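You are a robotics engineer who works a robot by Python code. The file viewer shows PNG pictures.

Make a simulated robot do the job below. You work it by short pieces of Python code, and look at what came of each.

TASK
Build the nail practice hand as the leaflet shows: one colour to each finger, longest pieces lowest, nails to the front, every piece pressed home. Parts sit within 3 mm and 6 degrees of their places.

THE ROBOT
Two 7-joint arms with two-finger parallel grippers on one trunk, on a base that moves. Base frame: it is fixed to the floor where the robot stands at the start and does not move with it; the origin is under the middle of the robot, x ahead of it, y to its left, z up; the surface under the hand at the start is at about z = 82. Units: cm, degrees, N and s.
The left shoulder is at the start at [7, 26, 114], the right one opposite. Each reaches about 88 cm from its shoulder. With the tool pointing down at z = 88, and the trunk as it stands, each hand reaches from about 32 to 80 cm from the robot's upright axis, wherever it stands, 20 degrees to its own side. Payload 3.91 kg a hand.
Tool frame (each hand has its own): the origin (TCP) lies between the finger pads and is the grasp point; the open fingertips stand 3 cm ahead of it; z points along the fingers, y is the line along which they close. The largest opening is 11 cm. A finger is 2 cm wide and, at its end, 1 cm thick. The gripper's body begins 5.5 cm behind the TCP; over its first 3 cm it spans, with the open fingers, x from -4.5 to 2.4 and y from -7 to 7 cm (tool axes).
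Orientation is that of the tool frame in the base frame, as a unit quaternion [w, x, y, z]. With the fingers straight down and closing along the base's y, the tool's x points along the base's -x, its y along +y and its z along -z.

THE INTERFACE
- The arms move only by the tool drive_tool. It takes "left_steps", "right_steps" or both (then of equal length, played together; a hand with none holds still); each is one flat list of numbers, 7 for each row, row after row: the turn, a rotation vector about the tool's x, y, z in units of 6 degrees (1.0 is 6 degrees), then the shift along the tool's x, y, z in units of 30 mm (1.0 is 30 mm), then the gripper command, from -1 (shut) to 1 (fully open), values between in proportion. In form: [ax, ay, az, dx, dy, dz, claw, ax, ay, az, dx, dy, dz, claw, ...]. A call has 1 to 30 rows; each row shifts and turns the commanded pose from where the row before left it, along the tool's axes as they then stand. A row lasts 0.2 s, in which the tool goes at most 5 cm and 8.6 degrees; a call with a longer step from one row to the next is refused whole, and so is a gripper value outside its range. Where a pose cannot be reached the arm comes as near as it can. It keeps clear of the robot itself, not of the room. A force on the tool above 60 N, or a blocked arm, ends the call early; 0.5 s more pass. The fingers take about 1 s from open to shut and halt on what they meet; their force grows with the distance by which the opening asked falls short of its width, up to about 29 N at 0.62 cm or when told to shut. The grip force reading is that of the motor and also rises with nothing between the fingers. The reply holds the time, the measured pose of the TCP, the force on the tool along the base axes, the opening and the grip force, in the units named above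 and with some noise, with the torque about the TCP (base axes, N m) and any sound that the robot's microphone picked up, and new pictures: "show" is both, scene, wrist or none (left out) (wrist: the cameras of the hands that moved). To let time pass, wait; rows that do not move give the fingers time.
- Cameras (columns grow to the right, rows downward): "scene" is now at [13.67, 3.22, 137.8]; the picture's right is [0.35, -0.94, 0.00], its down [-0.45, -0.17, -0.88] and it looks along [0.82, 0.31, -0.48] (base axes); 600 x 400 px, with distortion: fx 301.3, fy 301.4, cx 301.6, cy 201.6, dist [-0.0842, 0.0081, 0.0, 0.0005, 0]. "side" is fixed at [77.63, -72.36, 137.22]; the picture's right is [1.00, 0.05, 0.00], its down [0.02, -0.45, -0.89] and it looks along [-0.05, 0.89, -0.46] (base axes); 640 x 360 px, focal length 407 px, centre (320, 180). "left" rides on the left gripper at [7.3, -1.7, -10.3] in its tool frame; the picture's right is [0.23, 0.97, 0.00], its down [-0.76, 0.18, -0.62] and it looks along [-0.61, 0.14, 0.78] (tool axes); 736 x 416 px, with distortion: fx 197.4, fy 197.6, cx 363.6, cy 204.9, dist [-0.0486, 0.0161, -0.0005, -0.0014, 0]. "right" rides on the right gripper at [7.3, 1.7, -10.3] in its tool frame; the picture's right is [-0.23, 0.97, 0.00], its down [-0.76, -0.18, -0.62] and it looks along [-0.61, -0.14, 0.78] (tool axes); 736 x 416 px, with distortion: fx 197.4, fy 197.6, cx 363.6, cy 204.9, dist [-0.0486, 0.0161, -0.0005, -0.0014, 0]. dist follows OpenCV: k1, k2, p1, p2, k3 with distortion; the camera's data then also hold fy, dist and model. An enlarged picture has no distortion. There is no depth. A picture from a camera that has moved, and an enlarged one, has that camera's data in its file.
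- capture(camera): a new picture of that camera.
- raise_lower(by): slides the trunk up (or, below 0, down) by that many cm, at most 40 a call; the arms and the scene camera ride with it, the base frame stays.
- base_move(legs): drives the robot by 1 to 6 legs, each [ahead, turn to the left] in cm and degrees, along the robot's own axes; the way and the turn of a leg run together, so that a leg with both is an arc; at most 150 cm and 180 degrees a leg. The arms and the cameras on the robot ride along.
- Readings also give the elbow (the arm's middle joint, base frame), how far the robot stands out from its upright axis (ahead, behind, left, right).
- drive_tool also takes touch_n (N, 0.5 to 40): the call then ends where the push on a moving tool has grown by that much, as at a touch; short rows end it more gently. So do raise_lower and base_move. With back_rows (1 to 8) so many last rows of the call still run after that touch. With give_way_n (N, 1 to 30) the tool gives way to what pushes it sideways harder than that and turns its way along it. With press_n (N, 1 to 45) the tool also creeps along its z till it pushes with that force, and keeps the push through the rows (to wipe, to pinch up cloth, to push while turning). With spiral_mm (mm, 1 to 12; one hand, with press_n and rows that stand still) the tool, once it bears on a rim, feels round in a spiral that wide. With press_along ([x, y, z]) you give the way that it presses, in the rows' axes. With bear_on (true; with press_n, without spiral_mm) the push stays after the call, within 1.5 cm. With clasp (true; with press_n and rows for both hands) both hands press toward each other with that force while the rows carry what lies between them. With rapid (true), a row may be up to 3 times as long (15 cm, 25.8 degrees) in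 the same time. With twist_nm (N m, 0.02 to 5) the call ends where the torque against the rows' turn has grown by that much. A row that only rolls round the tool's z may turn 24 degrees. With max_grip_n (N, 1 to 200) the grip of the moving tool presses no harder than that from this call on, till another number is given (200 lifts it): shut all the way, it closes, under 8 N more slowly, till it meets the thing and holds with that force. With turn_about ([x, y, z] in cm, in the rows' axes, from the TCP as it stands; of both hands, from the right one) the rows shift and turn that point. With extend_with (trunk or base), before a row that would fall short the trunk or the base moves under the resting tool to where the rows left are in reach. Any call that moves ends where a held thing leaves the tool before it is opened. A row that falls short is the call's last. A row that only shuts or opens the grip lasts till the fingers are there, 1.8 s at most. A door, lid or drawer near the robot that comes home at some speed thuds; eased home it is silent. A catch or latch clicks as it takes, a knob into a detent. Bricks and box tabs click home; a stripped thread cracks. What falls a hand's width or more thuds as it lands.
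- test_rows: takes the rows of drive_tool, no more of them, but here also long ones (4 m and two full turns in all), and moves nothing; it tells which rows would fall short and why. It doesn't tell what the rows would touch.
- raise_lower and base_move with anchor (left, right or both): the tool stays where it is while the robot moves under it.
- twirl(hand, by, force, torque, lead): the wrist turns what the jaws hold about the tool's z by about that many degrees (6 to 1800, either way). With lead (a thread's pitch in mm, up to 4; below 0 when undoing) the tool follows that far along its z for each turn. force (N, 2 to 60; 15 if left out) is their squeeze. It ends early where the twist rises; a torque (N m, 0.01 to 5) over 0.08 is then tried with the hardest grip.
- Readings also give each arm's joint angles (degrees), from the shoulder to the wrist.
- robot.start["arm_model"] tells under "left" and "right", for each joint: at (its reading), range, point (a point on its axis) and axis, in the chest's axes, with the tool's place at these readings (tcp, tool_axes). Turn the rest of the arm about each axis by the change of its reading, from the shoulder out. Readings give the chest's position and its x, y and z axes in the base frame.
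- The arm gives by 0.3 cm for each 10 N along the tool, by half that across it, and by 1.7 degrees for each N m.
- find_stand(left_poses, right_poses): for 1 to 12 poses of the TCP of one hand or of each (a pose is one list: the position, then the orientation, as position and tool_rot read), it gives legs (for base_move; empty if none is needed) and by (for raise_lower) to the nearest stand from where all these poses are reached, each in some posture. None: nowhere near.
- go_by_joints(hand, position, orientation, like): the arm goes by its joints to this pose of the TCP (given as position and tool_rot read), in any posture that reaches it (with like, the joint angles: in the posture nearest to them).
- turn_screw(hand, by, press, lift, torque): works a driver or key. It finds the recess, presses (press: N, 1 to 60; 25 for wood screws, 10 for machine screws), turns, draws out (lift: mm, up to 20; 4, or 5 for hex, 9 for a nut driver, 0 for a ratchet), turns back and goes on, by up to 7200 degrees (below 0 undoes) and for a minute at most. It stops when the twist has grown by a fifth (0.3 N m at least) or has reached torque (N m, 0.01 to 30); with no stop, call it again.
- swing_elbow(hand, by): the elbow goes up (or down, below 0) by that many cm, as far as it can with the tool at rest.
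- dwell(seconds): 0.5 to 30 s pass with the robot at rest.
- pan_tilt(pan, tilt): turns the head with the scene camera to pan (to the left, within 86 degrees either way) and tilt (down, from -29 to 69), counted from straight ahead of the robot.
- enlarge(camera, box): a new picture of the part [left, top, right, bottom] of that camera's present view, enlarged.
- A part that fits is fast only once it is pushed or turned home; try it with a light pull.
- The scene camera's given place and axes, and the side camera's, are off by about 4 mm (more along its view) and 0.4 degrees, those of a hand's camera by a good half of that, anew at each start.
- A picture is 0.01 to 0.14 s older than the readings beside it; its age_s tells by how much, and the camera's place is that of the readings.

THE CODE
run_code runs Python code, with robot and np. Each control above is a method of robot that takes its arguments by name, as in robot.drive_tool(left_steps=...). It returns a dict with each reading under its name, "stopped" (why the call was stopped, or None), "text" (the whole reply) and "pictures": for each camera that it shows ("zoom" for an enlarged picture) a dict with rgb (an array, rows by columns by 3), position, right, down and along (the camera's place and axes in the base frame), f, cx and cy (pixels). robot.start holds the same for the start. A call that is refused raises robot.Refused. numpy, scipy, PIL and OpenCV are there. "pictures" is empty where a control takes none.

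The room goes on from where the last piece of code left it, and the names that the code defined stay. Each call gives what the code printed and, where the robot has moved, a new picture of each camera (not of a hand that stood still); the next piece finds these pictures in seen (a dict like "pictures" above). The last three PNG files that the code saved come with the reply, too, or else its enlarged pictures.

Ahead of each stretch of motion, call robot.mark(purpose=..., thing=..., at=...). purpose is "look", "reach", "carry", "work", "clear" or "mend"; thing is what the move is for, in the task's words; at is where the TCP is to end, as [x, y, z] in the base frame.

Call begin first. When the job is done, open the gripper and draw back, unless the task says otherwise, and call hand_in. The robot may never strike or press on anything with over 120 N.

Request:
begin()

```text
The code runs in /workdir/runs/start0.
clock: 0.0
left_position: [51.16, 35.74, 114.58]
left_tool_rot: [0.0, 0.001, 1.0, 0.0]
left_ft_force: [-0.1, -1.1, 0.6]
left_wrist_torque: [-0.01, 0.01, 0.01]
left_gripper_width: 10.99
left_gripper_force: 0.1
left_joint angles: [143.8, 33.6, -132.1, 91.5, -83.6, 42.1, 133.7]
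left_elbow: [28.05, 44.97, 139.06]
right_position: [62.18, -12.53, 103.96]
right_tool_rot: [0.0, 0.0, 1.0, 0.0]
right_ft_force: [-0.3, 0.7, 1.1]
right_wrist_torque: [-0.01, -0.01, -0.01]
right_gripper_width: 11.01
right_gripper_force: 0.1
right_joint angles: [116.6, 4.3, -115.0, 61.5, -83.6, 34.0, 143.2]
right_elbow: [41.28, -26.04, 129.7]
trunk travel left (down, up): [-65.0, 29.0]
robot x, y, heading: [-0.11, 0.11, 0.1]
stands out: [67.4, 28.4, 53.5, 34.2]
chest position: [0.11, -0.02, 114.0]
chest axes: [[1.0, 0.0, -0.0002], [0.0, 1.0, -0.0001], [0.0002, 0.0001, 1.0]]
head pan, tilt: [20.3, 28.4]
at 0 s; pictures: scene, right, left, side
```

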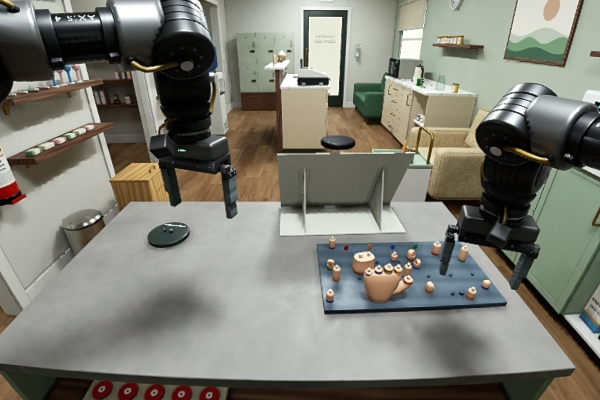

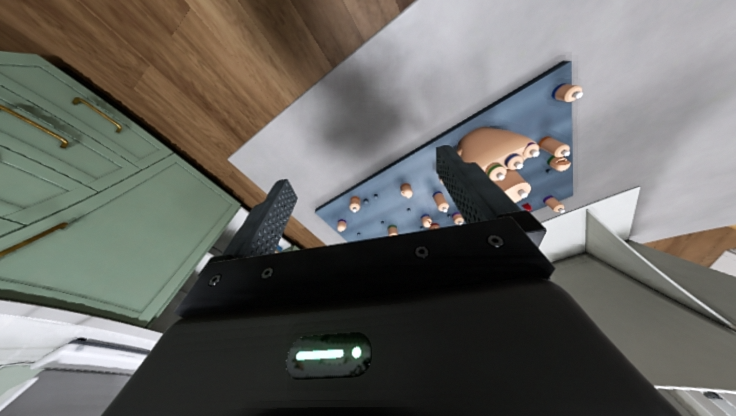

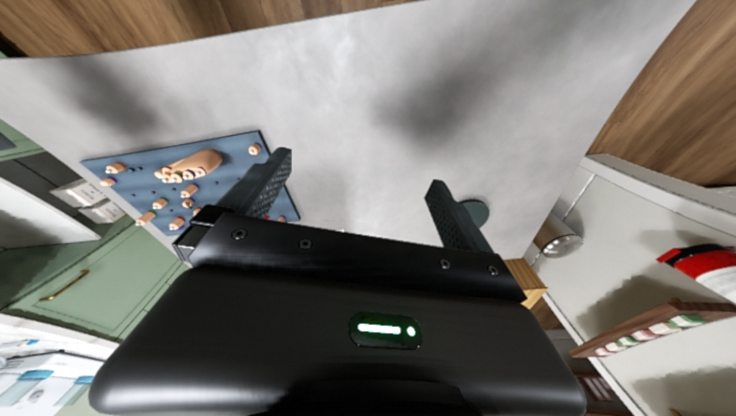

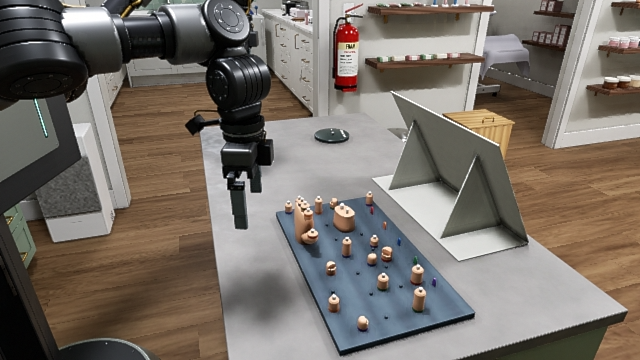

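```python
from PIL import Image
import os
print(robot.start.keys())
def save(p,name):
    Image.fromarray(np.asarray(p['rgb']).astype(np.uint8)).save(name)
r=robot.enlarge(camera='scene',box=[300,225,520,330]); save(r['pictures']['zoom'],'a.png'); print({k:v for k,v in r['pictures']['zoom'].items() if k!='rgb'}, r['pictures']['zoom']['rgb'].shape)
r=robot.enlarge(camera='side',box=[260,180,490,360]); save(r['pictures']['zoom'],'b.png')
r=robot.enlarge(camera='side',box=[360,80,560,270]); save(r['pictures']['zoom'],'c.png')
print(robot.start['arm_model'])
```

```text
dict_keys(['stopped', 'text', 'clock', 'left_position', 'left_tool_rot', 'left_ft_force', 'left_wrist_torque', 'left_gripper_width', 'left_gripper_force', 'left_joint angles', 'left_elbow', 'right_position', 'right_tool_rot', 'right_ft_force', 'right_wrist_torque', 'right_gripper_width', 'right_gripper_force', 'right_joint angles', 'right_elbow', 'trunk travel left (down, up)', 'robot x, y, heading', 'stands out', 'chest position', 'chest axes', 'head pan, tilt', 'pictures', 'arm_model'])
{'position': array([ 13.67,   3.22, 137.8 ]), 'right': array([ 0.3474, -0.9377,  0.    ]), 'down': array([-0.4458, -0.1652, -0.8797]), 'along': array([ 0.825 ,  0.3056, -0.4755]), 'f': 771.9, 'cx': 4.0, 'cy': -7.3, 'age_s': 0.041} (396, 600, 3)
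{'left': {'at': [143.84, 33.62, -132.12, 91.54, -83.65, 42.1, 133.69], 'range': [[-66.0, 170.0], [-23.0, 147.0], [-147.0, 147.0], [2.0, 144.0], [-84.0, 84.0], [-115.0, 115.0], [-172.0, 172.0]], 'point': [[6.98, 18.77, 0.01], [6.98, 26.0, 0.01], [12.55, 32.29, 7.65], [28.0, 45.04, 25.26], [47.46, 32.02, 25.43], [51.05, 35.79, 19.68], [51.05, 35.79, 14.18]], 'axis': [[0.0, -1.0, -0.0001], [-0.8074, -0.0001, 0.59], [-0.4913, -0.5536, -0.6724], [0.3799, 0.5585, -0.7374], [-0.5122, -0.5368, -0.6705], [-0.7235, 0.6903, 0.0001], [0.0, -0.0001, 1.0]], 'slides': [False, False, False, False, False, False, False], 'tcp': [51.05, 35.79, 0.68], 'tool_axes': [[-1.0, -0.0006, 0.0], [-0.0006, 1.0, 0.0001], [0.0, 0.0001, -1.0]]}, 'right': {'at': [116.63, 4.31, -115.04, 61.51, -83.65, 33.97, 143.17], 'range': [[-66.0, 170.0], [-23.0, 147.0], [-147.0, 147.0], [2.0, 144.0], [-84.0, 84.0], [-115.0, 115.0], [-172.0, 172.0]], 'point': [[6.98, -18.79, 0.01], [6.98, -26.03, 0.01], [17.1, -26.88, 5.08], [41.48, -26.07, 15.85], [58.52, -10.02, 15.44], [61.99, -12.62, 9.01], [61.98, -12.62, 3.51]], 'axis': [[0.0, -1.0, -0.0001], [0.4484, 0.0001, -0.8938], [0.8913, -0.0753, 0.4471], [-0.3778, 0.4219, 0.8242], [0.6638, -0.4972, 0.5588], [0.5997, 0.8002, -0.0005], [-0.0003, -0.0004, -1.0]], 'slides': [False, False, False, False, False, False, False], 'tcp': [61.98, -12.63, -9.99], 'tool_axes': [[-1.0, 0.0004, 0.0003], [0.0004, 1.0, -0.0004], [-0.0003, -0.0004, -1.0]]}}
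at 0 s; pictures: a.png, b.png, c.png
```

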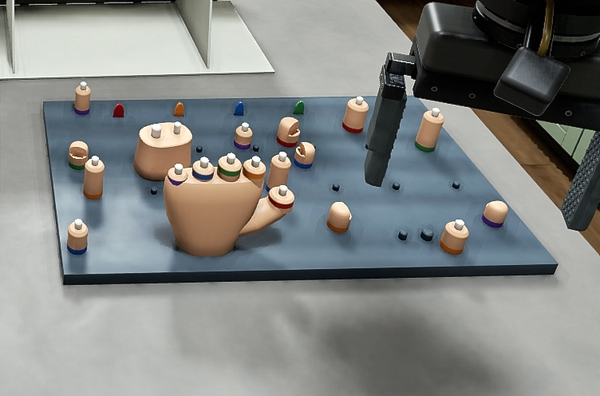

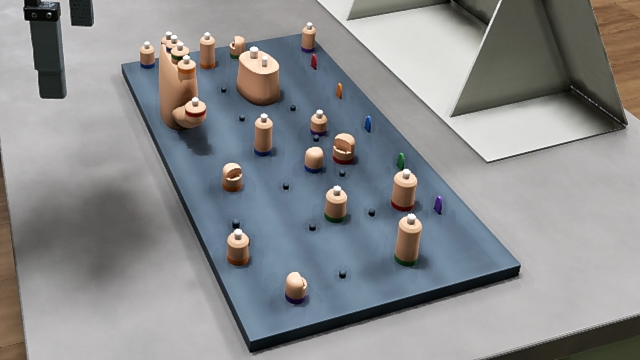

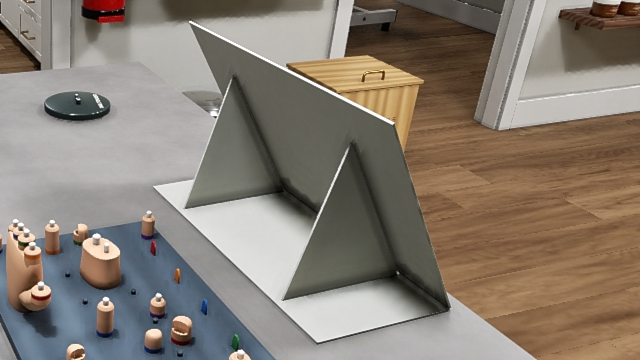

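```python
Z={}
def zoom(cam,box,name):
    r=robot.enlarge(camera=cam,box=box); p=r['pictures']['zoom']; save(p,name+'.png'); Z[name]=p; return p
zoom('scene',[310,232,410,310],'s1'); zoom('scene',[385,235,505,315],'s2'); zoom('scene',[135,210,205,256],'s3')
```

```text
at 0 s; pictures: s1.png, s2.png, s3.png
```

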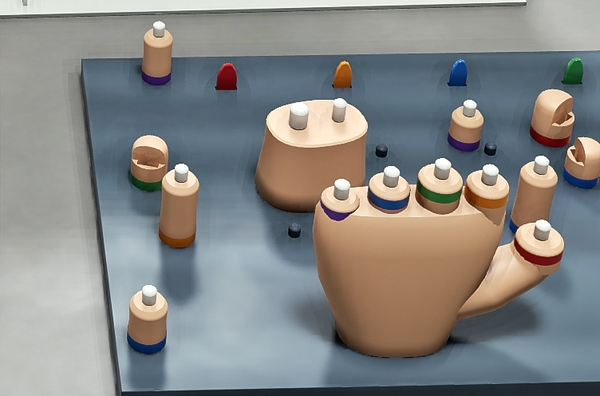

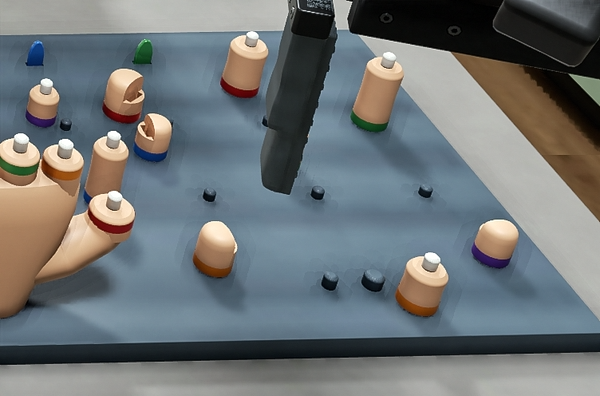

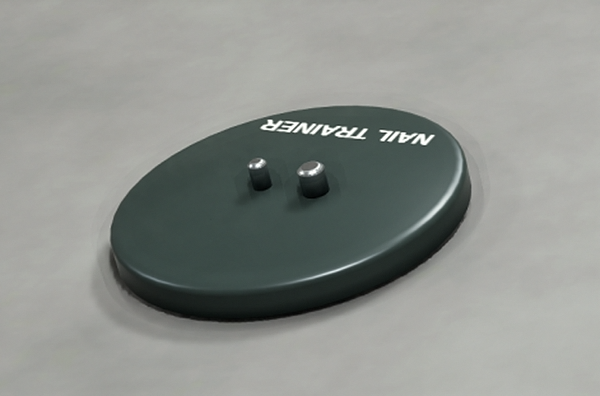

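```python
zoom('side',[275,185,385,255],'d1'); zoom('side',[315,228,445,301],'d2'); zoom('side',[315,270,445,343],'d3')
```

```text
at 0 s; pictures: d1.png, d2.png, d3.png
```

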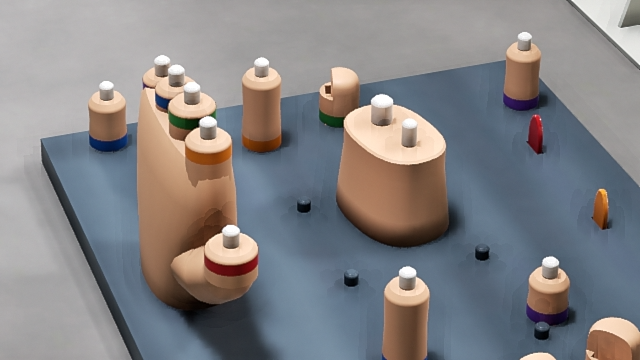

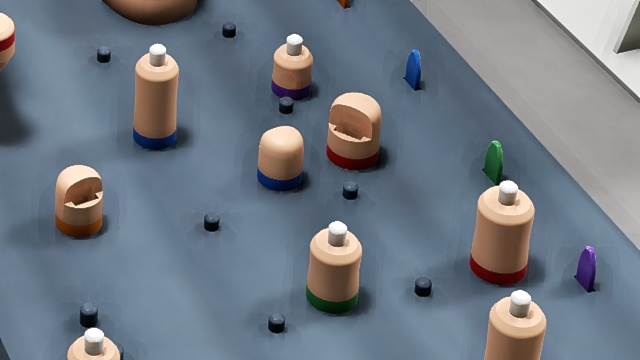

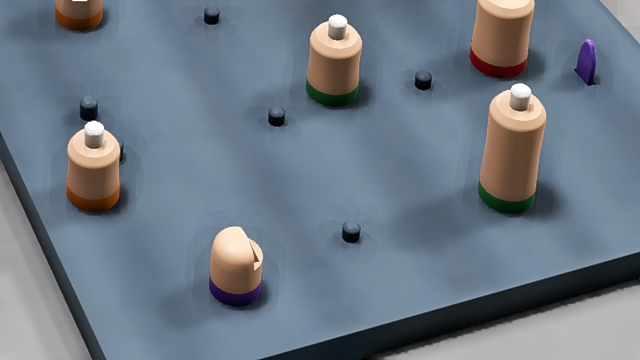

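```python
import cv2
from scipy.spatial.transform import Rotation as Rot
np.set_printoptions(precision=2,suppress=True,linewidth=150)
def ray(p,u,v):
    fx=p['f']; fy=p.get('fy',fx)
    if 'dist' in p and p['dist'] is not None:
        K=np.array([[fx,0,p['cx']],[0,fy,p['cy']],[0,0,1.]])
        xy=cv2.undistortPointsIter(np.array([[[u,v]]],float),K,np.array(p['dist'],float),None,None,(3,100,1e-9))[0,0]
    else: xy=np.array([(u-p['cx'])/fx,(v-p['cy'])/fy])
    d=xy[0]*np.array(p['right'])+xy[1]*np.array(p['down'])+np.array(p['along'])
    return np.array(p['position'],float),d/np.linalg.norm(d)
def proj(p,X):
    X=np.atleast_2d(np.array(X,float))-np.array(p['position'])
    c=np.stack([X@np.array(p['right']),X@np.array(p['down']),X@np.array(p['along'])],1)
    fx=p['f']; fy=p.get('fy',fx)
    K=np.array([[fx,0,p['cx']],[0,fy,p['cy']],[0,0,1.]])
    d=np.array(p['dist'],float) if p.get('dist') is not None else np.zeros(5)
    return cv2.projectPoints(c,np.zeros(3),np.zeros(3),K,d)[0][:,0].squeeze()
def tri(*obs):
    A=np.zeros((3,3));b=np.zeros(3);R=[]
    for p,u,v in obs:
        o,d=ray(p,u,v);M=np.eye(3)-np.outer(d,d);A+=M;b+=M@o;R.append((o,M))
    X=np.linalg.solve(A,b)
    return X,[round(float(np.linalg.norm(M@(X-o))),2) for o,M in R]
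def onz(p,u,v,z):
    o,d=ray(p,u,v); return o+d*(z-o[2])/d[2]
P0=robot.start['pictures']
print({k:{a:b for a,b in v.items() if a!='rgb'} for k,v in P0.items()})
S,D=P0['scene'],P0['side']
print('leaf top L',tri((S,277,153),(D,391,92)))
print('leaf top R',tri((S,414,153),(D,499,144)))
print('leaf base nearL',tri((S,280,235),(D,373,179)))
print('leaf base nearR',tri((S,406,231),(D,459,260)))
print('leaf base farR',onz(D,529,243,82))
print('tray',tri((S,316,244),(D,360,198)),tri((S,325,311),(D,276,213)),tri((S,507,303),(D,339,351)),onz(D,475,313,83))
print('base',tri((Z['s3'],312,168),(D,331,131)), onz(Z['s3'],290,200,83))
for u,v in [(0,362),(575,368),(130,202),(443,202)]: print('table',onz(S,u,v,82))
for u,v in [(628,315),(200,131),(362,113)]: print('table',onz(D,u,v,82))
```

```text
{'scene': {'position': array([ 13.67,   3.22, 137.8 ]), 'right': array([ 0.35, -0.94,  0.  ]), 'down': array([-0.45, -0.17, -0.88]), 'along': array([ 0.82,  0.31, -0.48]), 'f': 301.3, 'cx': 301.6, 'cy': 201.6, 'fy': 301.4, 'dist': array([-0.08,  0.01,  0.  ,  0.  ,  0.  ]), 'model': 'radial', 'age_s': 0.041}, 'right': {'position': array([ 54.56, -11.  , 114.24]), 'right': array([ 0.23,  0.97, -0.  ]), 'down': array([ 0.76, -0.18,  0.62]), 'along': array([ 0.61, -0.14, -0.78]), 'f': 197.4, 'cx': 363.6, 'cy': 204.9, 'fy': 197.6, 'dist': array([-0.05,  0.02, -0.  , -0.  ,  0.  ]), 'model': 'radial', 'age_s': 0.02}, 'left': {'position': array([ 43.93,  34.13, 125.01]), 'right': array([-0.23,  0.97,  0.  ]), 'down': array([0.76, 0.18, 0.62]), 'along': array([ 0.61,  0.14, -0.78]), 'f': 197.4, 'cx': 363.6, 'cy': 204.9, 'fy': 197.6, 'dist': array([-0.05,  0.02, -0.  , -0.  ,  0.  ]), 'model': 'radial', 'age_s': 0.048}, 'side': {'position': array([ 77.63, -72.36, 137.22]), 'right': array([1.  , 0.05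, 0.  ]), 'down': array([ 0.02, -0.45, -0.89]), 'along': array([-0.05,  0.89, -0.46]), 'f': 407.2, 'cx': 320.0, 'cy': 180.0, 'age_s': 0.086}}
leaf top L (array([ 91.63,  39.92, 107.75]), [0.13, 0.13])
leaf top R (array([107.88,   1.29, 107.77]), [0.32, 0.32])
leaf base nearL (array([88.03, 38.37, 81.17]), [0.14, 0.14])
leaf base nearR (array([103.93,  -0.62,  81.75]), [0.16, 0.16])
leaf base farR [121.5    6.35  82.  ]
tray (array([83.87, 24.46, 83.07]), [0.61, 0.61]) (array([61.78, 15.29, 82.39]), [0.29, 0.29]) (array([ 78.18, -26.5 ,  82.67]), [0.26, 0.26]) [102.53 -17.1   83.  ]
base (array([74.35, 71.1 , 84.19]), [0.24, 0.24]) [73.24 71.46 83.  ]
table [22.61 73.7  82.  ]
table [ 63.21 -37.5   82.  ]
table [ 86.32 103.34  82.  ]
table [129.61 -13.5   82.  ]
table [130.46 -15.17  82.  ]
table [23.31 75.07 82.  ]
table [ 87.29 101.09  82.  ]
at 0 s; pictures: none, as the robot has not moved
```

```python
TH=np.radians(22.3); U=np.array([np.cos(TH),np.sin(TH),0]); V=np.array([-np.sin(TH),np.cos(TH),0]); Zz=np.array([0,0,1.])
def uv(X): X=np.array(X,float); return np.array([X@U,X@V,X[2]])
def W(u,v,z): return u*U+v*V+z*Zz
for n,(u,v) in dict(wallL1=(22,318),wallL2=(60,280),bin=(85,255),basket=(135,205),cabR=(515,285),cabR2=(560,312),sofa=(430,205),sofa2=(483,207),stool=(338,175),counter=(305,150),door=(105,160)).items():
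    print(n,uv(onz(S,u,v,0)))
for n,(u,v) in dict(wall1=(280,113),wall2=(400,128),wall3=(130,205),wall4=(545,150),wall5=(640,145),box=(110,238),box2=(48,241),base=(150,352)).items():
    print('D',n,uv(onz(D,u,v,0)))
for u,v in [(0,362),(575,368),(130,202),(443,202)]: print('table',uv(onz(S,u,v,82)))
for u,v in [(628,315),(200,131),(362,113),(229,358)]: print('table',uv(onz(D,u,v,82)))
zoom('scene',[0,100,300,300],'a'); zoom('scene',[330,80,600,330],'b'); zoom('side',[0,0,320,360],'c')
```

```text
wallL1 [129.39 159.78   0.  ]
wallL2 [162.54 156.79   0.  ]
bin [189.9  154.78   0.  ]
basket [267.31 150.42   0.  ]
cabR [ 148.58 -147.26    0.  ]
cabR2 [ 124.01 -161.22    0.  ]
sofa [ 257.63 -133.44    0.  ]
sofa2 [ 251.81 -184.5     0.  ]
stool [331.62 -55.11   0.  ]
counter [421.69 -21.06   0.  ]
door [397.11 252.97   0.  ]
D wall1 [145.67 322.99   0.  ]
D wall2 [245.44 237.02   0.  ]
D wall3 [  2.97 164.29   0.  ]
D wall4 [336.06 146.02   0.  ]
D wall5 [424.93 126.86   0.  ]
D box [ -5.71 127.61   0.  ]
D box2 [-38.9  136.16   0.  ]
D base [17.62 35.2   0.  ]
table [48.88 59.61 82.  ]
table [ 44.25 -58.68  82.  ]
table [119.08  62.85  82.  ]
table [114.79 -61.67  82.  ]
table [114.95 -63.54  82.  ]
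table [50.05 60.62 82.  ]
table [119.12  60.41  82.  ]
table [ 45.59 -48.89  82.  ]
at 0 s; pictures: a.png, b.png, c.png
```

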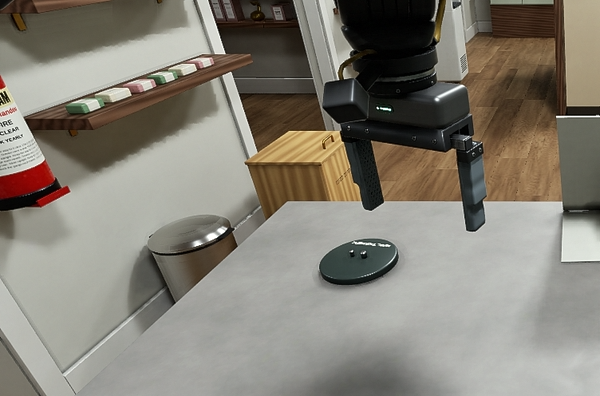

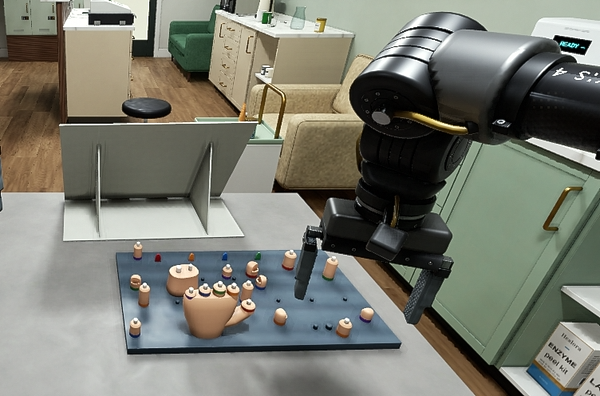

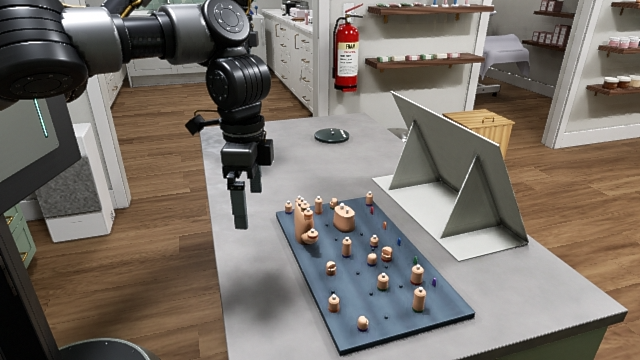

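```python
TH=np.radians(20.2); U=np.array([np.cos(TH),np.sin(TH),0]); V=np.array([-np.sin(TH),np.cos(TH),0])
from scipy.optimize import least_squares
AM=robot.start['arm_model']
def fk(hand,q,allp=False):
    m=AM[hand]; R=np.eye(3); t=np.zeros(3); pts=[]
    for i in range(7):
        a=np.array(m['axis'][i]); a=a/np.linalg.norm(a); p=np.array(m['point'][i])
        pts.append(R@p+t)
        Ri=Rot.from_rotvec(a*np.radians(q[i]-m['at'][i])).as_matrix()
        t=R@(p-Ri@p)+t; R=R@Ri
    out=(R@np.array(m['tcp'])+t, R@np.array(m['tool_axes']).T)
    return out+(pts,) if allp else out
def Rz(d): return Rot.from_euler('z',d,degrees=True).as_matrix()
def ik(hand,pos,Rm,stand,q0=None):
    # stand = (x,y,heading,chest z)
    Rb=Rz(stand[2]); p=Rb.T@(np.array(pos)-np.array([stand[0],stand[1],stand[3]])); Rt=Rb.T@Rm
    rg=np.array(AM[hand]['range']); q0=np.array(AM[hand]['at'] if q0 is None else q0,float)
    def f(q):
        a,b=fk(hand,q); return np.r_[a-p,20*Rot.from_matrix(Rt.T@b).as_rotvec(),0.0005*(q-q0)]
    s=least_squares(f,np.clip(q0,rg[:,0]+1,rg[:,1]-1),bounds=(rg[:,0],rg[:,1]),max_nfev=60)
    return s.x,np.linalg.norm(s.fun[:6])
def Rdown(yaw,tilt=0,tdir=None):
    # yaw: direction of tool x, degrees from table u toward v ; tilt: fingers lean toward tdir (table angle)
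    a=TH+np.radians(yaw); x=np.array([np.cos(a),np.sin(a),0]); z=np.array([0,0,-1.]); R=np.stack([x,np.cross(z,x),z],1)
    if tilt:
        b=TH+np.radians(tdir); d=np.array([np.cos(b),np.sin(b),0]); R=Rot.from_rotvec(np.cross(z,d)*np.radians(tilt)).as_matrix()@R
    return R
CAM={'right':dict(p=[7.3,1.7,-10.3],r=[-.23,.97,0],d=[-.76,-.18,-.62],a=[-.61,-.14,.78]),'left':dict(p=[7.3,-1.7,-10.3],r=[.23,.97,0],d=[-.76,.18,-.62],a=[-.61,.14,.78])}
def handcam(hand,pos,R):
    c=CAM[hand]; p=dict(P0[hand]); p.update(position=pos+R@c['p'],right=R@c['r'],down=R@c['d'],along=R@c['a']); return p
print(uv([91.63,39.92,107.75]),uv([107.88,1.29,107.77]),uv([121.5,6.35,82]),uv([74.35,71.1,84.19]))
mask=np.zeros((416,736),np.uint8)
cv2.fillPoly(mask,[np.array([[95,416],[178,316],[208,258],[275,178],[290,180],[297,200],[277,250],[470,221],[436,172],[436,146],[455,146],[528,210],[545,228],[555,280],[665,416]])],1)
G=np.array([W(100+15*t,v,107.8-25.5*t) for t in np.linspace(.03,.97,6) for v in np.linspace(-35,4,9)])
nrm=U*.866+Zz*.5
ax=W(14.5,1.3,0)
res=[]
for yaw in [0,30,60,90,-30,-60,-90]:
  best=[]
  for tilt in [0,15,30,45]:
    for u in [102,108,114,120]:
      for v in [-30,-23,-16,-9,-2]:
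        for z in [118,126,134]:
            R=Rdown(yaw,tilt,0); pos=W(u,v,z); c=handcam('right',pos,R)
            sh=ax+Rz(50)@np.array([7,-26,0]); wr=pos-19*R[:,2]
            if np.hypot(np.linalg.norm((wr-sh)[:2]),max(0,wr[2]-140))>67.5: continue
            px=proj(c,G); ok=(px[:,0]>0)&(px[:,0]<735)&(px[:,1]>0)&(px[:,1]<415)&(((G-c['position'])@c['along'])>0)
            ok[ok]=mask[px[ok,1].astype(int),px[ok,0].astype(int)]==0
            d=c['position']-G; L=np.linalg.norm(d,axis=1); q=(d@nrm)/L**2*197*6
            best.append((round(ok.mean(),2),round(q.min(),1),tilt,u,v,z))
  best.sort(key=lambda b:-(b[0]**4*b[1])); print(yaw,best[:3])
for yaw in [180,90,60,30,0,-30,-60,-90]:
    print(yaw,ik('right',W(70,-20,97),Rdown(yaw),(ax[0],ax[1],50,114)))
```

```text
[ 99.78   5.82 107.75] [101.69 -36.04 107.77] [116.22 -35.99  82.  ] [94.33 41.05 84.19]
0 [(np.float64(1.0), np.float64(6.6), 15, 102, -9, 126), (np.float64(1.0), np.float64(6.4), 15, 102, -16, 134), (np.float64(1.0), np.float64(6.3), 15, 102, -9, 134)]
30 [(np.float64(1.0), np.float64(6.5), 15, 102, -23, 126), (np.float64(1.0), np.float64(6.4), 15, 102, -16, 134), (np.float64(1.0), np.float64(6.2), 15, 102, -23, 134)]
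60 [(np.float64(1.0), np.float64(5.9), 15, 102, -16, 126), (np.float64(1.0), np.float64(5.7), 15, 102, -16, 134), (np.float64(0.96), np.float64(6.7), 30, 108, -23, 134)]
90 [(np.float64(1.0), np.float64(4.4), 15, 102, -9, 134), (np.float64(0.98), np.float64(4.3), 15, 102, -9, 126), (np.float64(1.0), np.float64(3.8), 30, 102, -9, 134)]
-30 [(np.float64(1.0), np.float64(6.0), 15, 102, -16, 126), (np.float64(1.0), np.float64(5.8), 15, 102, -16, 134), (np.float64(0.98), np.float64(6.0), 15, 102, -9, 134)]
-60 [(np.float64(1.0), np.float64(4.5), 15, 102, -23, 134), (np.float64(0.98), np.float64(4.3), 15, 102, -23, 126), (np.float64(0.91), np.float64(5.7), 30, 108, -16, 134)]
-90 [(np.float64(0.98), np.float64(3.6), 15, 102, -23, 134), (np.float64(0.98), np.float64(3.3), 15, 102, -30, 134), (np.float64(0.94), np.float64(3.3), 15, 102, -23, 126)]
180 (array([ 140.9 ,   68.68, -134.11,  125.98,  -84.  ,   15.99,  171.13]), np.float64(0.00011504033275359673))
90 (array([ 122.66,   57.74, -147.  ,   68.51,  -84.  ,   55.45,  172.  ]), np.float64(19.70244959271796))
60 (array([ 108.74,   57.36, -147.  ,   50.79,  -84.  ,   72.17,  172.  ]), np.float64(25.945946544283462))
30 (array([ 140.91,   68.68, -134.12,  125.95,  -84.  ,   15.99,  -38.9 ]), np.float64(0.00021065573662146627))
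0 (array([ 140.92,   68.69, -134.13,  125.96,  -84.  ,   15.99,   -8.9 ]), np.float64(0.00018163981766478602))
-30 (array([ 140.93,   68.69, -134.14,  125.96,  -84.  ,   15.99,   21.11]), np.float64(0.000154662321174962))
-60 (array([ 140.93,   68.69, -134.14,  125.97,  -84.  ,   15.99,   51.11]), np.float64(0.00013098473074157592))
-90 (array([ 140.93,   68.69, -134.13,  125.98,  -84.  ,   15.99,   81.12]), np.float64(0.00011271252074996351))
at 0 s; pictures: none, as the robot has not moved
```

```python
zoom('side',[0,240,213,360],'a'); zoom('scene',[0,330,300,400],'b'); zoom('scene',[300,330,600,400],'c')
for h in [20,30,40]:
    print(h,[onz(D,u,v,h)[:2] for u,v in [(60,347),(90,340),(120,340),(145,348),(157,358)]])
```

```text
20 [array([-18.6 ,  23.45]), array([-9.78, 26.96]), array([ 0.94, 27.5 ]), array([11.37, 24.55]), array([17.25, 20.7 ])]
30 [array([-10.39,  15.28]), array([-2.32, 18.48]), array([ 7.48, 18.98]), array([17.03, 16.28]), array([22.41, 12.76])]
40 [array([-2.18,  7.1 ]), array([ 5.14, 10.01]), array([14.02, 10.46]), array([22.68,  8.02]), array([27.56,  4.82])]
at 0 s; pictures: a.png, b.png, c.png
```

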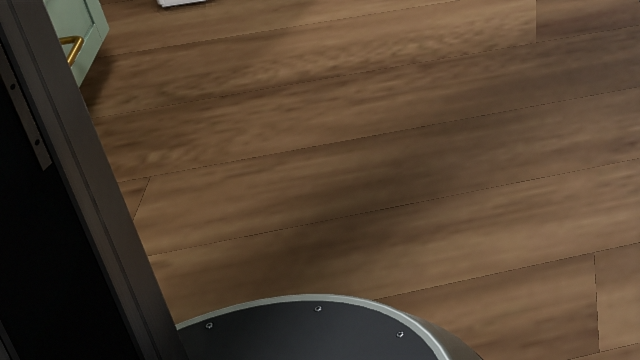

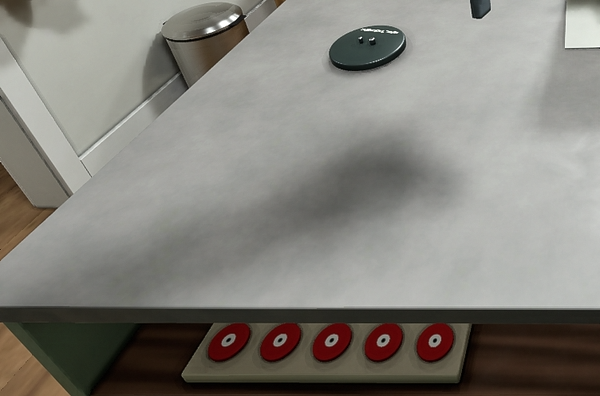

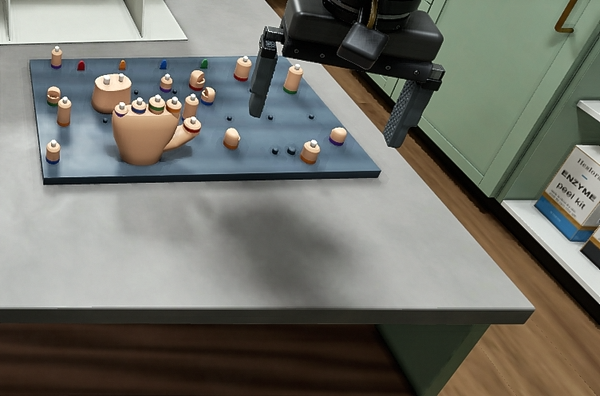

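```python
def zq(cam,box):
    return robot.enlarge(camera=cam,box=[float(b) for b in box])['pictures']['zoom']
Z['s0_full']=[zq('scene',b) for b in ([310,232,410,298],[315,260,415,326],[380,232,480,298],[400,255,500,321])]
ax=W(15.7,3.4,0)
for hd in [35,45,55]:
 for yaw in [0,-30,-50]:
  best=[]
  for tilt in [0,10,20,30]:
    for u in range(102,122,2):
      for v in [-24,-20,-16,-12,-8]:
        for z in [116,120,124,128]:
            R=Rdown(yaw,tilt,0); pos=W(u,v,z); c=handcam('right',pos,R)
            sh=ax+Rz(20.2+hd)@np.array([7,-26,0]); wr=pos-19*R[:,2]
            if np.hypot(np.linalg.norm((wr-sh)[:2]),max(0,wr[2]-134))>67.5: continue
            px=proj(c,G); ok=(px[:,0]>0)&(px[:,0]<735)&(px[:,1]>0)&(px[:,1]<415)&(((G-c['position'])@c['along'])>0)
            ok[ok]=mask[px[ok,1].astype(int),px[ok,0].astype(int)]==0
            d=c['position']-G; L=np.linalg.norm(d,axis=1); q=(d@nrm)/L**2*197*6
            best.append((float(round(ok.mean(),2)),float(round(q.min(),1)),tilt,u,v,z))
  best.sort(key=lambda b:-(b[0]**6*b[1])); print(hd,yaw,best[:3])
qs=np.array(AM['right']['at'],float)
for e in [2,10,20,30]:
    q=qs.copy(); q[3]=e; p,R,pts=fk('right',q,True); print(e,np.linalg.norm(pts[5]-pts[1]))
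```

```text
35 0 [(1.0, 7.7, 10, 104, -12, 128), (1.0, 7.6, 10, 104, -16, 128), (1.0, 7.5, 10, 104, -8, 124)]
35 -30 [(1.0, 7.6, 10, 106, -16, 124), (1.0, 7.2, 10, 106, -20, 124), (1.0, 7.1, 20, 106, -12, 128)]
35 -50 [(1.0, 5.7, 10, 104, -20, 128), (0.98, 6.4, 10, 106, -20, 124), (0.98, 6.1, 20, 106, -16, 128)]
45 0 [(1.0, 9.1, 0, 104, -16, 120), (1.0, 8.7, 0, 104, -16, 124), (1.0, 8.5, 0, 104, -20, 120)]
45 -30 [(1.0, 8.8, 10, 108, -12, 124), (1.0, 8.4, 10, 108, -12, 128), (1.0, 8.0, 10, 108, -16, 128)]
45 -50 [(1.0, 6.3, 10, 106, -20, 128), (1.0, 5.7, 10, 104, -20, 128), (0.98, 6.4, 10, 106, -20, 124)]
55 0 [(1.0, 9.1, 0, 104, -16, 120), (1.0, 8.9, 0, 106, -16, 128), (1.0, 8.9, 0, 106, -12, 128)]
55 -30 [(1.0, 9.0, 10, 110, -12, 128), (1.0, 8.8, 10, 108, -12, 124), (1.0, 8.4, 10, 108, -12, 128)]
55 -50 [(1.0, 6.3, 10, 106, -20, 128), (0.98, 6.8, 10, 108, -20, 128), (1.0, 5.9, 0, 104, -24, 128)]
2 62.479194747452695
10 62.69551998702151
20 62.56343087223603
30 61.985430523598254
at 0 s; pictures: 018_zoom.png, 019_zoom.png, 020_zoom.png
```

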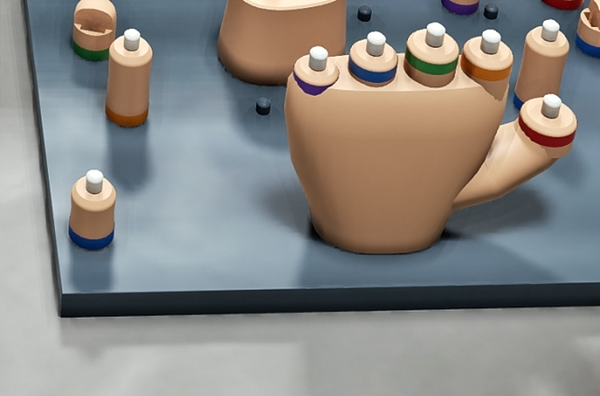

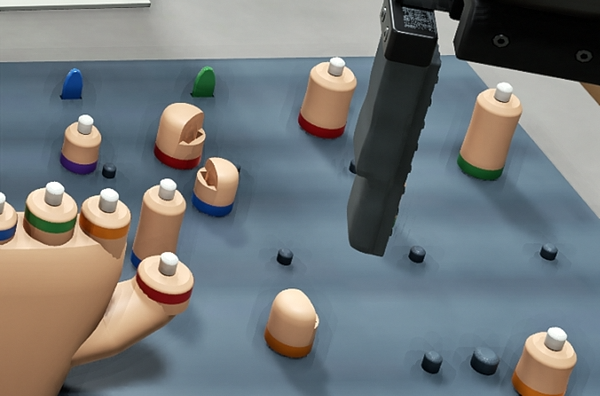

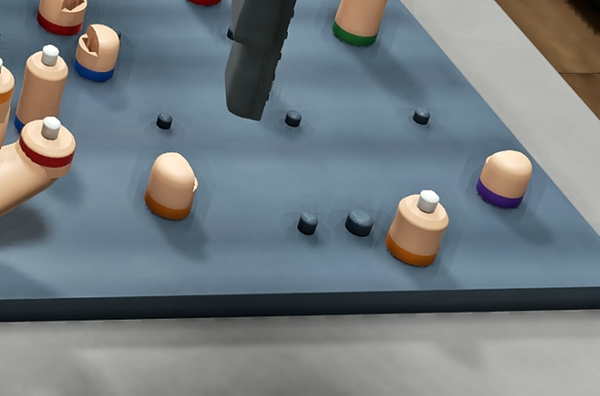

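```python
for hd in [40,50]:
 for cz in [126,134,142]:
  for yaw in [0,-20,-35]:
   best=[]
   for tilt in [0,10,20,30]:
    for u in range(98,118,1):
      for v in [-20,-16,-12,-8]:
        for z in [116,120,124,128]:
            R=Rdown(yaw,tilt,0); pos=W(u,v,z)
            sh=ax+Rz(20.2+hd)@np.array([7,-26,0]); wr=pos-19*R[:,2]
            L=np.hypot(np.linalg.norm((wr-sh)[:2]),wr[2]-cz)
            if L>61.5 or L<59: continue
            c=handcam('right',pos,R)
            px=proj(c,G); ok=(px[:,0]>0)&(px[:,0]<735)&(px[:,1]>0)&(px[:,1]<415)&(((G-c['position'])@c['along'])>0)
            ok[ok]=mask[px[ok,1].astype(int),px[ok,0].astype(int)]==0
            d=c['position']-G; L=np.linalg.norm(d,axis=1); q=(d@nrm)/L**2*197*6
            best.append((float(round(ok.mean(),2)),float(round(q.min(),1)),tilt,u,v,z))
   best.sort(key=lambda b:-(b[0]**6*b[1])); b=best[0]
   q,e=ik('right',W(*b[3:]),Rdown(yaw,b[2],0),(ax[0],ax[1],20.2+hd,cz),q0=[110,30,-110,30,-70,60,0])
   print(hd,cz,yaw,best[:2],q.round(0),round(e,2))
```

```text
40 126 0 [(1.0, 7.1, 10, 101, -12, 120), (1.0, 7.0, 10, 101, -16, 120)] [ 126.   43. -147.   38.  -84.   35.  -63.] 0.0
40 126 -20 [(1.0, 6.8, 20, 103, -12, 116), (1.0, 6.8, 20, 103, -12, 120)] [ 129.   54. -137.   58.  -73.   14.  -30.] 0.0
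40 126 -35 [(1.0, 5.8, 20, 103, -16, 124), (1.0, 5.7, 20, 102, -12, 128)] [ 134.   49. -142.   43.  -81.   22.  -29.] 0.0
40 134 0 [(1.0, 7.1, 10, 101, -12, 120), (1.0, 7.0, 10, 101, -16, 120)] [ 123.   51. -140.   52.  -75.   24.  -52.] 0.0
40 134 -20 [(0.98, 7.6, 20, 105, -12, 120), (1.0, 6.7, 20, 103, -12, 124)] [ 121.   53. -137.   52.  -68.   15.  -31.] 0.0
40 134 -35 [(1.0, 6.4, 20, 104, -12, 128), (1.0, 6.1, 20, 103, -12, 128)] [ 128.   49. -137.   46.  -77.   19.  -22.] 0.0
40 142 0 [(1.0, 7.3, 10, 102, -12, 124), (1.0, 7.2, 10, 102, -16, 124)] [ 117.   51. -139.   50.  -70.   24.  -51.] 0.0
40 142 -20 [(1.0, 6.8, 20, 103, -12, 116), (0.98, 7.6, 20, 105, -12, 120)] [ 109.   60. -132.   64.  -57.    5.  -23.] 0.0
40 142 -35 [(1.0, 6.7, 20, 105, -12, 128), (1.0, 6.4, 20, 104, -12, 128)] [ 120.   53. -134.   51.  -69.   14.  -17.] 0.0
50 126 0 [(1.0, 7.3, 10, 102, -12, 124), (1.0, 7.2, 10, 102, -16, 124)] [ 146.   61. -147.   48.  -84.   16.  -62.] 4.22
50 126 -20 [(0.98, 8.0, 20, 106, -12, 120), (0.98, 7.6, 20, 105, -12, 120)] [ 140.   60. -147.   45.  -80.   14.  -43.] 0.0
50 126 -35 [(1.0, 6.4, 20, 104, -12, 128), (1.0, 6.1, 20, 103, -12, 128)] [ 149.   58. -147.   46.  -84.   12.  -29.] 2.28
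50 134 0 [(1.0, 7.5, 10, 104, -8, 124), (1.0, 7.4, 10, 103, -12, 128)] [ 129.   55. -147.   39.  -83.   27.  -62.] 0.0
50 134 -20 [(1.0, 7.8, 10, 104, -12, 124), (1.0, 7.2, 10, 103, -12, 128)] [ 131.   58. -147.   38.  -84.   25.  -47.] 0.15
50 134 -35 [(1.0, 6.7, 20, 105, -12, 128), (0.98, 7.2, 20, 106, -12, 124)] [ 142.   63. -141.   49.  -84.    8.  -27.] 0.0
50 142 0 [(1.0, 7.7, 10, 104, -12, 128), (1.0, 7.6, 10, 104, -16, 128)] [ 130.   62. -147.   45.  -79.   23.  -62.] 0.0
50 142 -20 [(1.0, 7.8, 10, 104, -12, 124), (1.0, 7.5, 10, 104, -12, 128)] [ 125.   65. -141.   48.  -76.   18.  -40.] 0.0
50 142 -35 [(1.0, 6.6, 10, 104, -16, 128), (0.98, 7.3, 20, 107, -12, 128)] [ 129.   64. -143.   38.  -83.   20.  -35.] 0.0
at 0 s; pictures: none, as the robot has not moved
```

```python
LAST={}
def keep(r):
    LAST.update({k:v for k,v in r.items() if k!='pictures'}); return r
keep(robot.start)
def q2R(q): return Rot.from_quat([q[1],q[2],q[3],q[0]]).as_matrix()
def R2q(R): x,y,z,w=Rot.from_matrix(R).as_quat(); return [float(w),float(x),float(y),float(z)]
def pose(h='right'): return np.array(LAST[h+'_position'],float),q2R(LAST[h+'_tool_rot'])
def yawof(R): return (np.degrees(np.arctan2(R[1,0],R[0,0])-TH)+180)%360-180
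def tiltof(R): return np.degrees(np.array([R[:,2]@U,R[:,2]@V]))
def stat(h='right'):
    p,R=pose(h); F=np.array(LAST[h+'_ft_force']); b=LAST['robot x, y, heading']
    print(f"t={LAST['clock']} {h} uvz={uv(p)} yaw={yawof(R):.1f} tilt={tiltof(R)} F={uv(F)} w={LAST[h+'_gripper_width']} gf={LAST[h+'_gripper_force']} q={LAST[h+'_joint angles']} stop={LAST['stopped']}")
def bstat():
    b=LAST['robot x, y, heading']; print('base',uv([b[0],b[1],0])[:2],'hd',b[2]-np.degrees(TH),'chest',LAST['chest position'],'out',LAST['stands out'],'head',LAST['head pan, tilt'])
def mark(purpose,thing,at): robot.mark(purpose=purpose,thing=thing,at=[float(round(a,1)) for a in at])
mark('look','leaflet',W(104,-12,120))
r=keep(robot.base_move(legs=[[17,60]])); print(r['text']); bstat()
r=keep(robot.raise_lower(by=14)); stat(); bstat()
```

```text
clock: 3.4
left_position: [9.0, 70.22, 114.51]
left_tool_rot: [-0.001, -0.497, 0.868, -0.001]
left_ft_force: [1.2, -0.8, 1.1]
left_wrist_torque: [-0.03, -0.02, 0.01]
left_gripper_width: 10.99
left_gripper_force: 0.0
left_joint angles: [143.8, 33.6, -132.0, 91.5, -83.8, 42.1, 133.6]
left_elbow: [-10.34, 55.19, 139.1]
right_position: [56.37, 55.21, 103.88]
right_tool_rot: [-0.001, -0.497, 0.868, 0.0]
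right_ft_force: [-0.7, -0.8, -0.6]
right_wrist_torque: [-0.02, -0.02, 0.0]
right_gripper_width: 11.01
right_gripper_force: 0.0
right_joint angles: [116.6, 4.3, -114.9, 61.6, -83.7, 33.9, 143.2]
right_elbow: [57.59, 30.6, 129.93]
trunk travel left (down, up): [-65.0, 29.0]
robot x, y, heading: [14.09, 8.16, 59.3]
stands out: [67.4, 28.4, 53.6, 34.2]
chest position: [14.06, 8.09, 113.98]
chest axes: [[0.5069, 0.862, -0.0004], [-0.862, 0.5069, -0.0007], [-0.0004, 0.0007, 1.0]]
head pan, tilt: [20.3, 28.4]
base [16.04  2.79] hd 39.099999999999994 chest [14.06, 8.09, 113.98] out [67.4, 28.4, 53.6, 34.2] head [20.3, 28.4]
t=5.7 right uvz=[ 72.04  32.29 117.82] yaw=-140.6 tilt=[-0.25  0.07] F=[-0.35 -0.08 -0.4 ] w=11.01 gf=0.1 q=[116.8, 4.1, -114.9, 61.0, -84.1, 34.1, 142.8] stop=None
base [16.03  2.8 ] hd 39.099999999999994 chest [14.05, 8.14, 127.85] out [67.5, 28.4, 53.4, 34.1] head [20.3, 28.4]
at 6 s; pictures: scene, right, left, side
```

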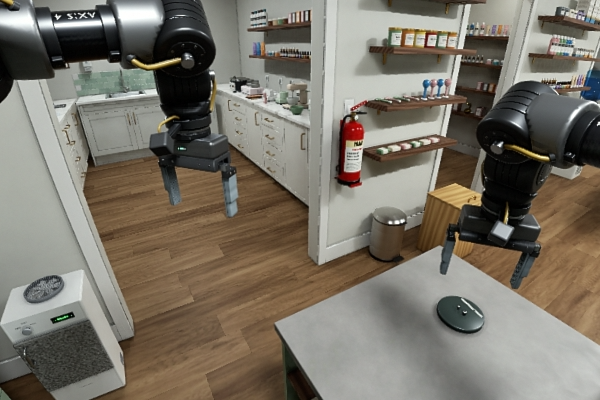

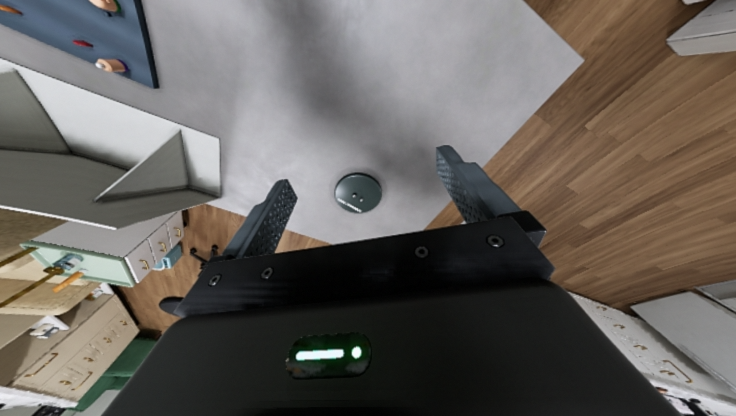

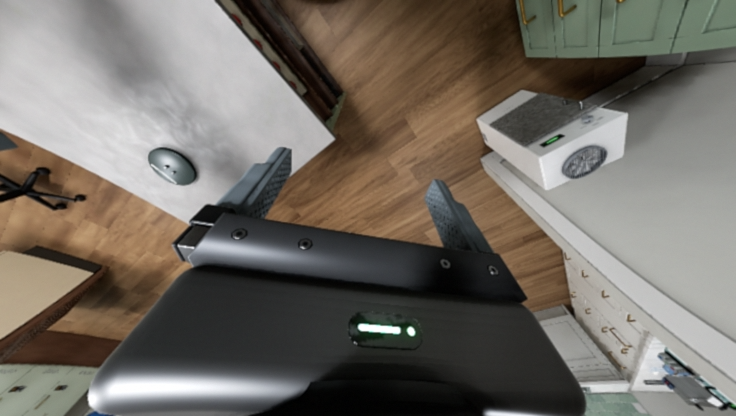

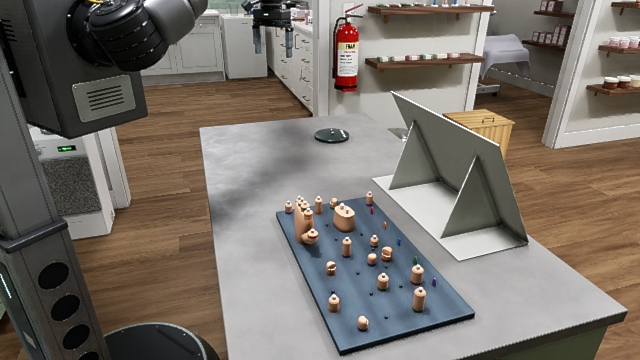

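```python
def zat(cam,X,name=None,k=6,ref=None):
    p=(ref or seen)[cam]; h,w=p['rgb'].shape[:2]; c=proj(p,X); bw,bh=w/k,h/k
    l=min(max(c[0]-bw/2,0),w-bw); t=min(max(c[1]-bh/2,0),h-bh)
    z=zq(cam,[round(l),round(t),round(l)+int(np.ceil(bw)) if round(l)+np.ceil(bw)<=w else w,round(t)+int(np.ceil(bh)) if round(t)+np.ceil(bh)<=h else h])
    if name: save(z,name+'.png'); Z[name]=z
    return z
B0=W(94.3,41,84)
zat('right',B0,'b_r'); zat('scene',B0,'b_s'); zat('side',B0,'b_d')
def rows_for(p0,R0,way,g0,vmax=4.0,wmax=8.0,ease=True):
    """way: list of (pos,R,grip[,speed cm/row]); straight segments with rounded corners; returns flat rows"""
    P=[np.array(p0,float)];Rs=[R0];Gs=[g0]
    for k,wp in enumerate(way):
        p,R,g=wp[:3]; sp=wp[3] if len(wp)>3 else vmax
        pa,Ra,ga=P[-1],Rs[-1],Gs[-1]
        rv=Rot.from_matrix(Ra.T@R).as_rotvec()
        n=max(1,int(np.ceil(max(np.linalg.norm(p-pa)/sp,np.degrees(np.linalg.norm(rv))/wmax)-1e-6)))
        for i in range(1,n+1):
            s=i/n; P.append(pa+(p-pa)*s); Rs.append(Ra@Rot.from_rotvec(rv*s).as_matrix()); Gs.append(g)
    rows=[]
    for i in range(1,len(P)):
        rows+=list(np.degrees(Rot.from_matrix(Rs[i-1].T@Rs[i]).as_rotvec())/6)+list(Rs[i-1].T@(P[i]-P[i-1])/3)+[Gs[i]]
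    return [float(x) for x in rows]
p,R=pose()
rows=rows_for(p,R,[(W(92,5,121),Rdown(-62,8,0),1),(W(104,-12,120.5),Rdown(-20,20,0),1)],1)
print(len(rows)//7, robot.test_rows(right_steps=rows)['text'])
```

```text
16 every row is in reach
at 6 s; pictures: scene, side, b_r.png, b_s.png, b_d.png
```

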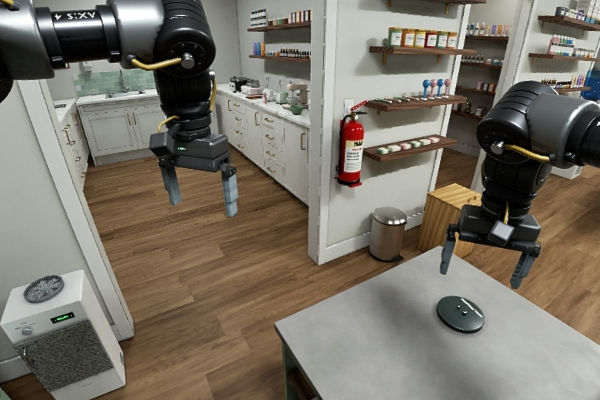

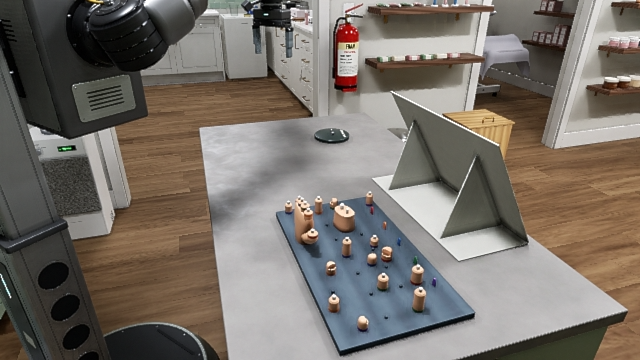

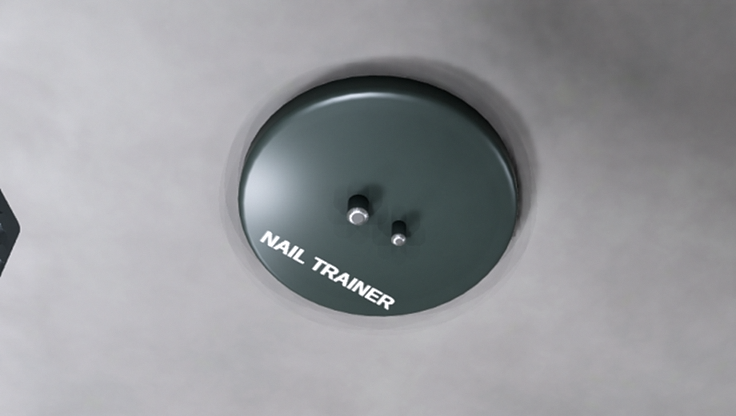

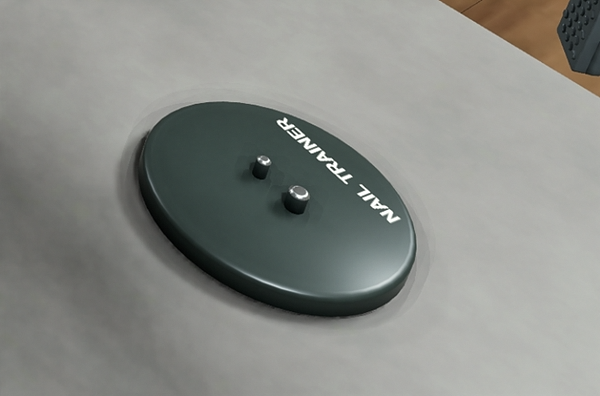

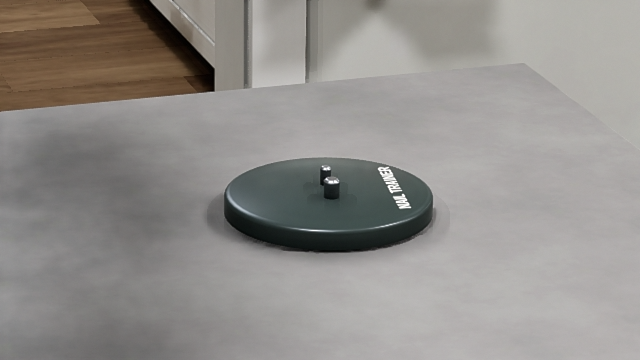

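```python
mark('look','leaflet',W(104,-12,120.5))
r=keep(robot.drive_tool(right_steps=rows,show='wrist')); stat(); LF=r['pictures']['right']
```

```text
t=9.5 right uvz=[103.8 -12.2 120.9] yaw=-21.2 tilt=[19.72 -0.27] F=[-0.02  0.22  0.1 ] w=11.01 gf=0.0 q=[128.7, 48.9, -138.9, 51.4, -74.4, 17.9, -32.0] stop=None
at 10 s; pictures: scene, right, side
```

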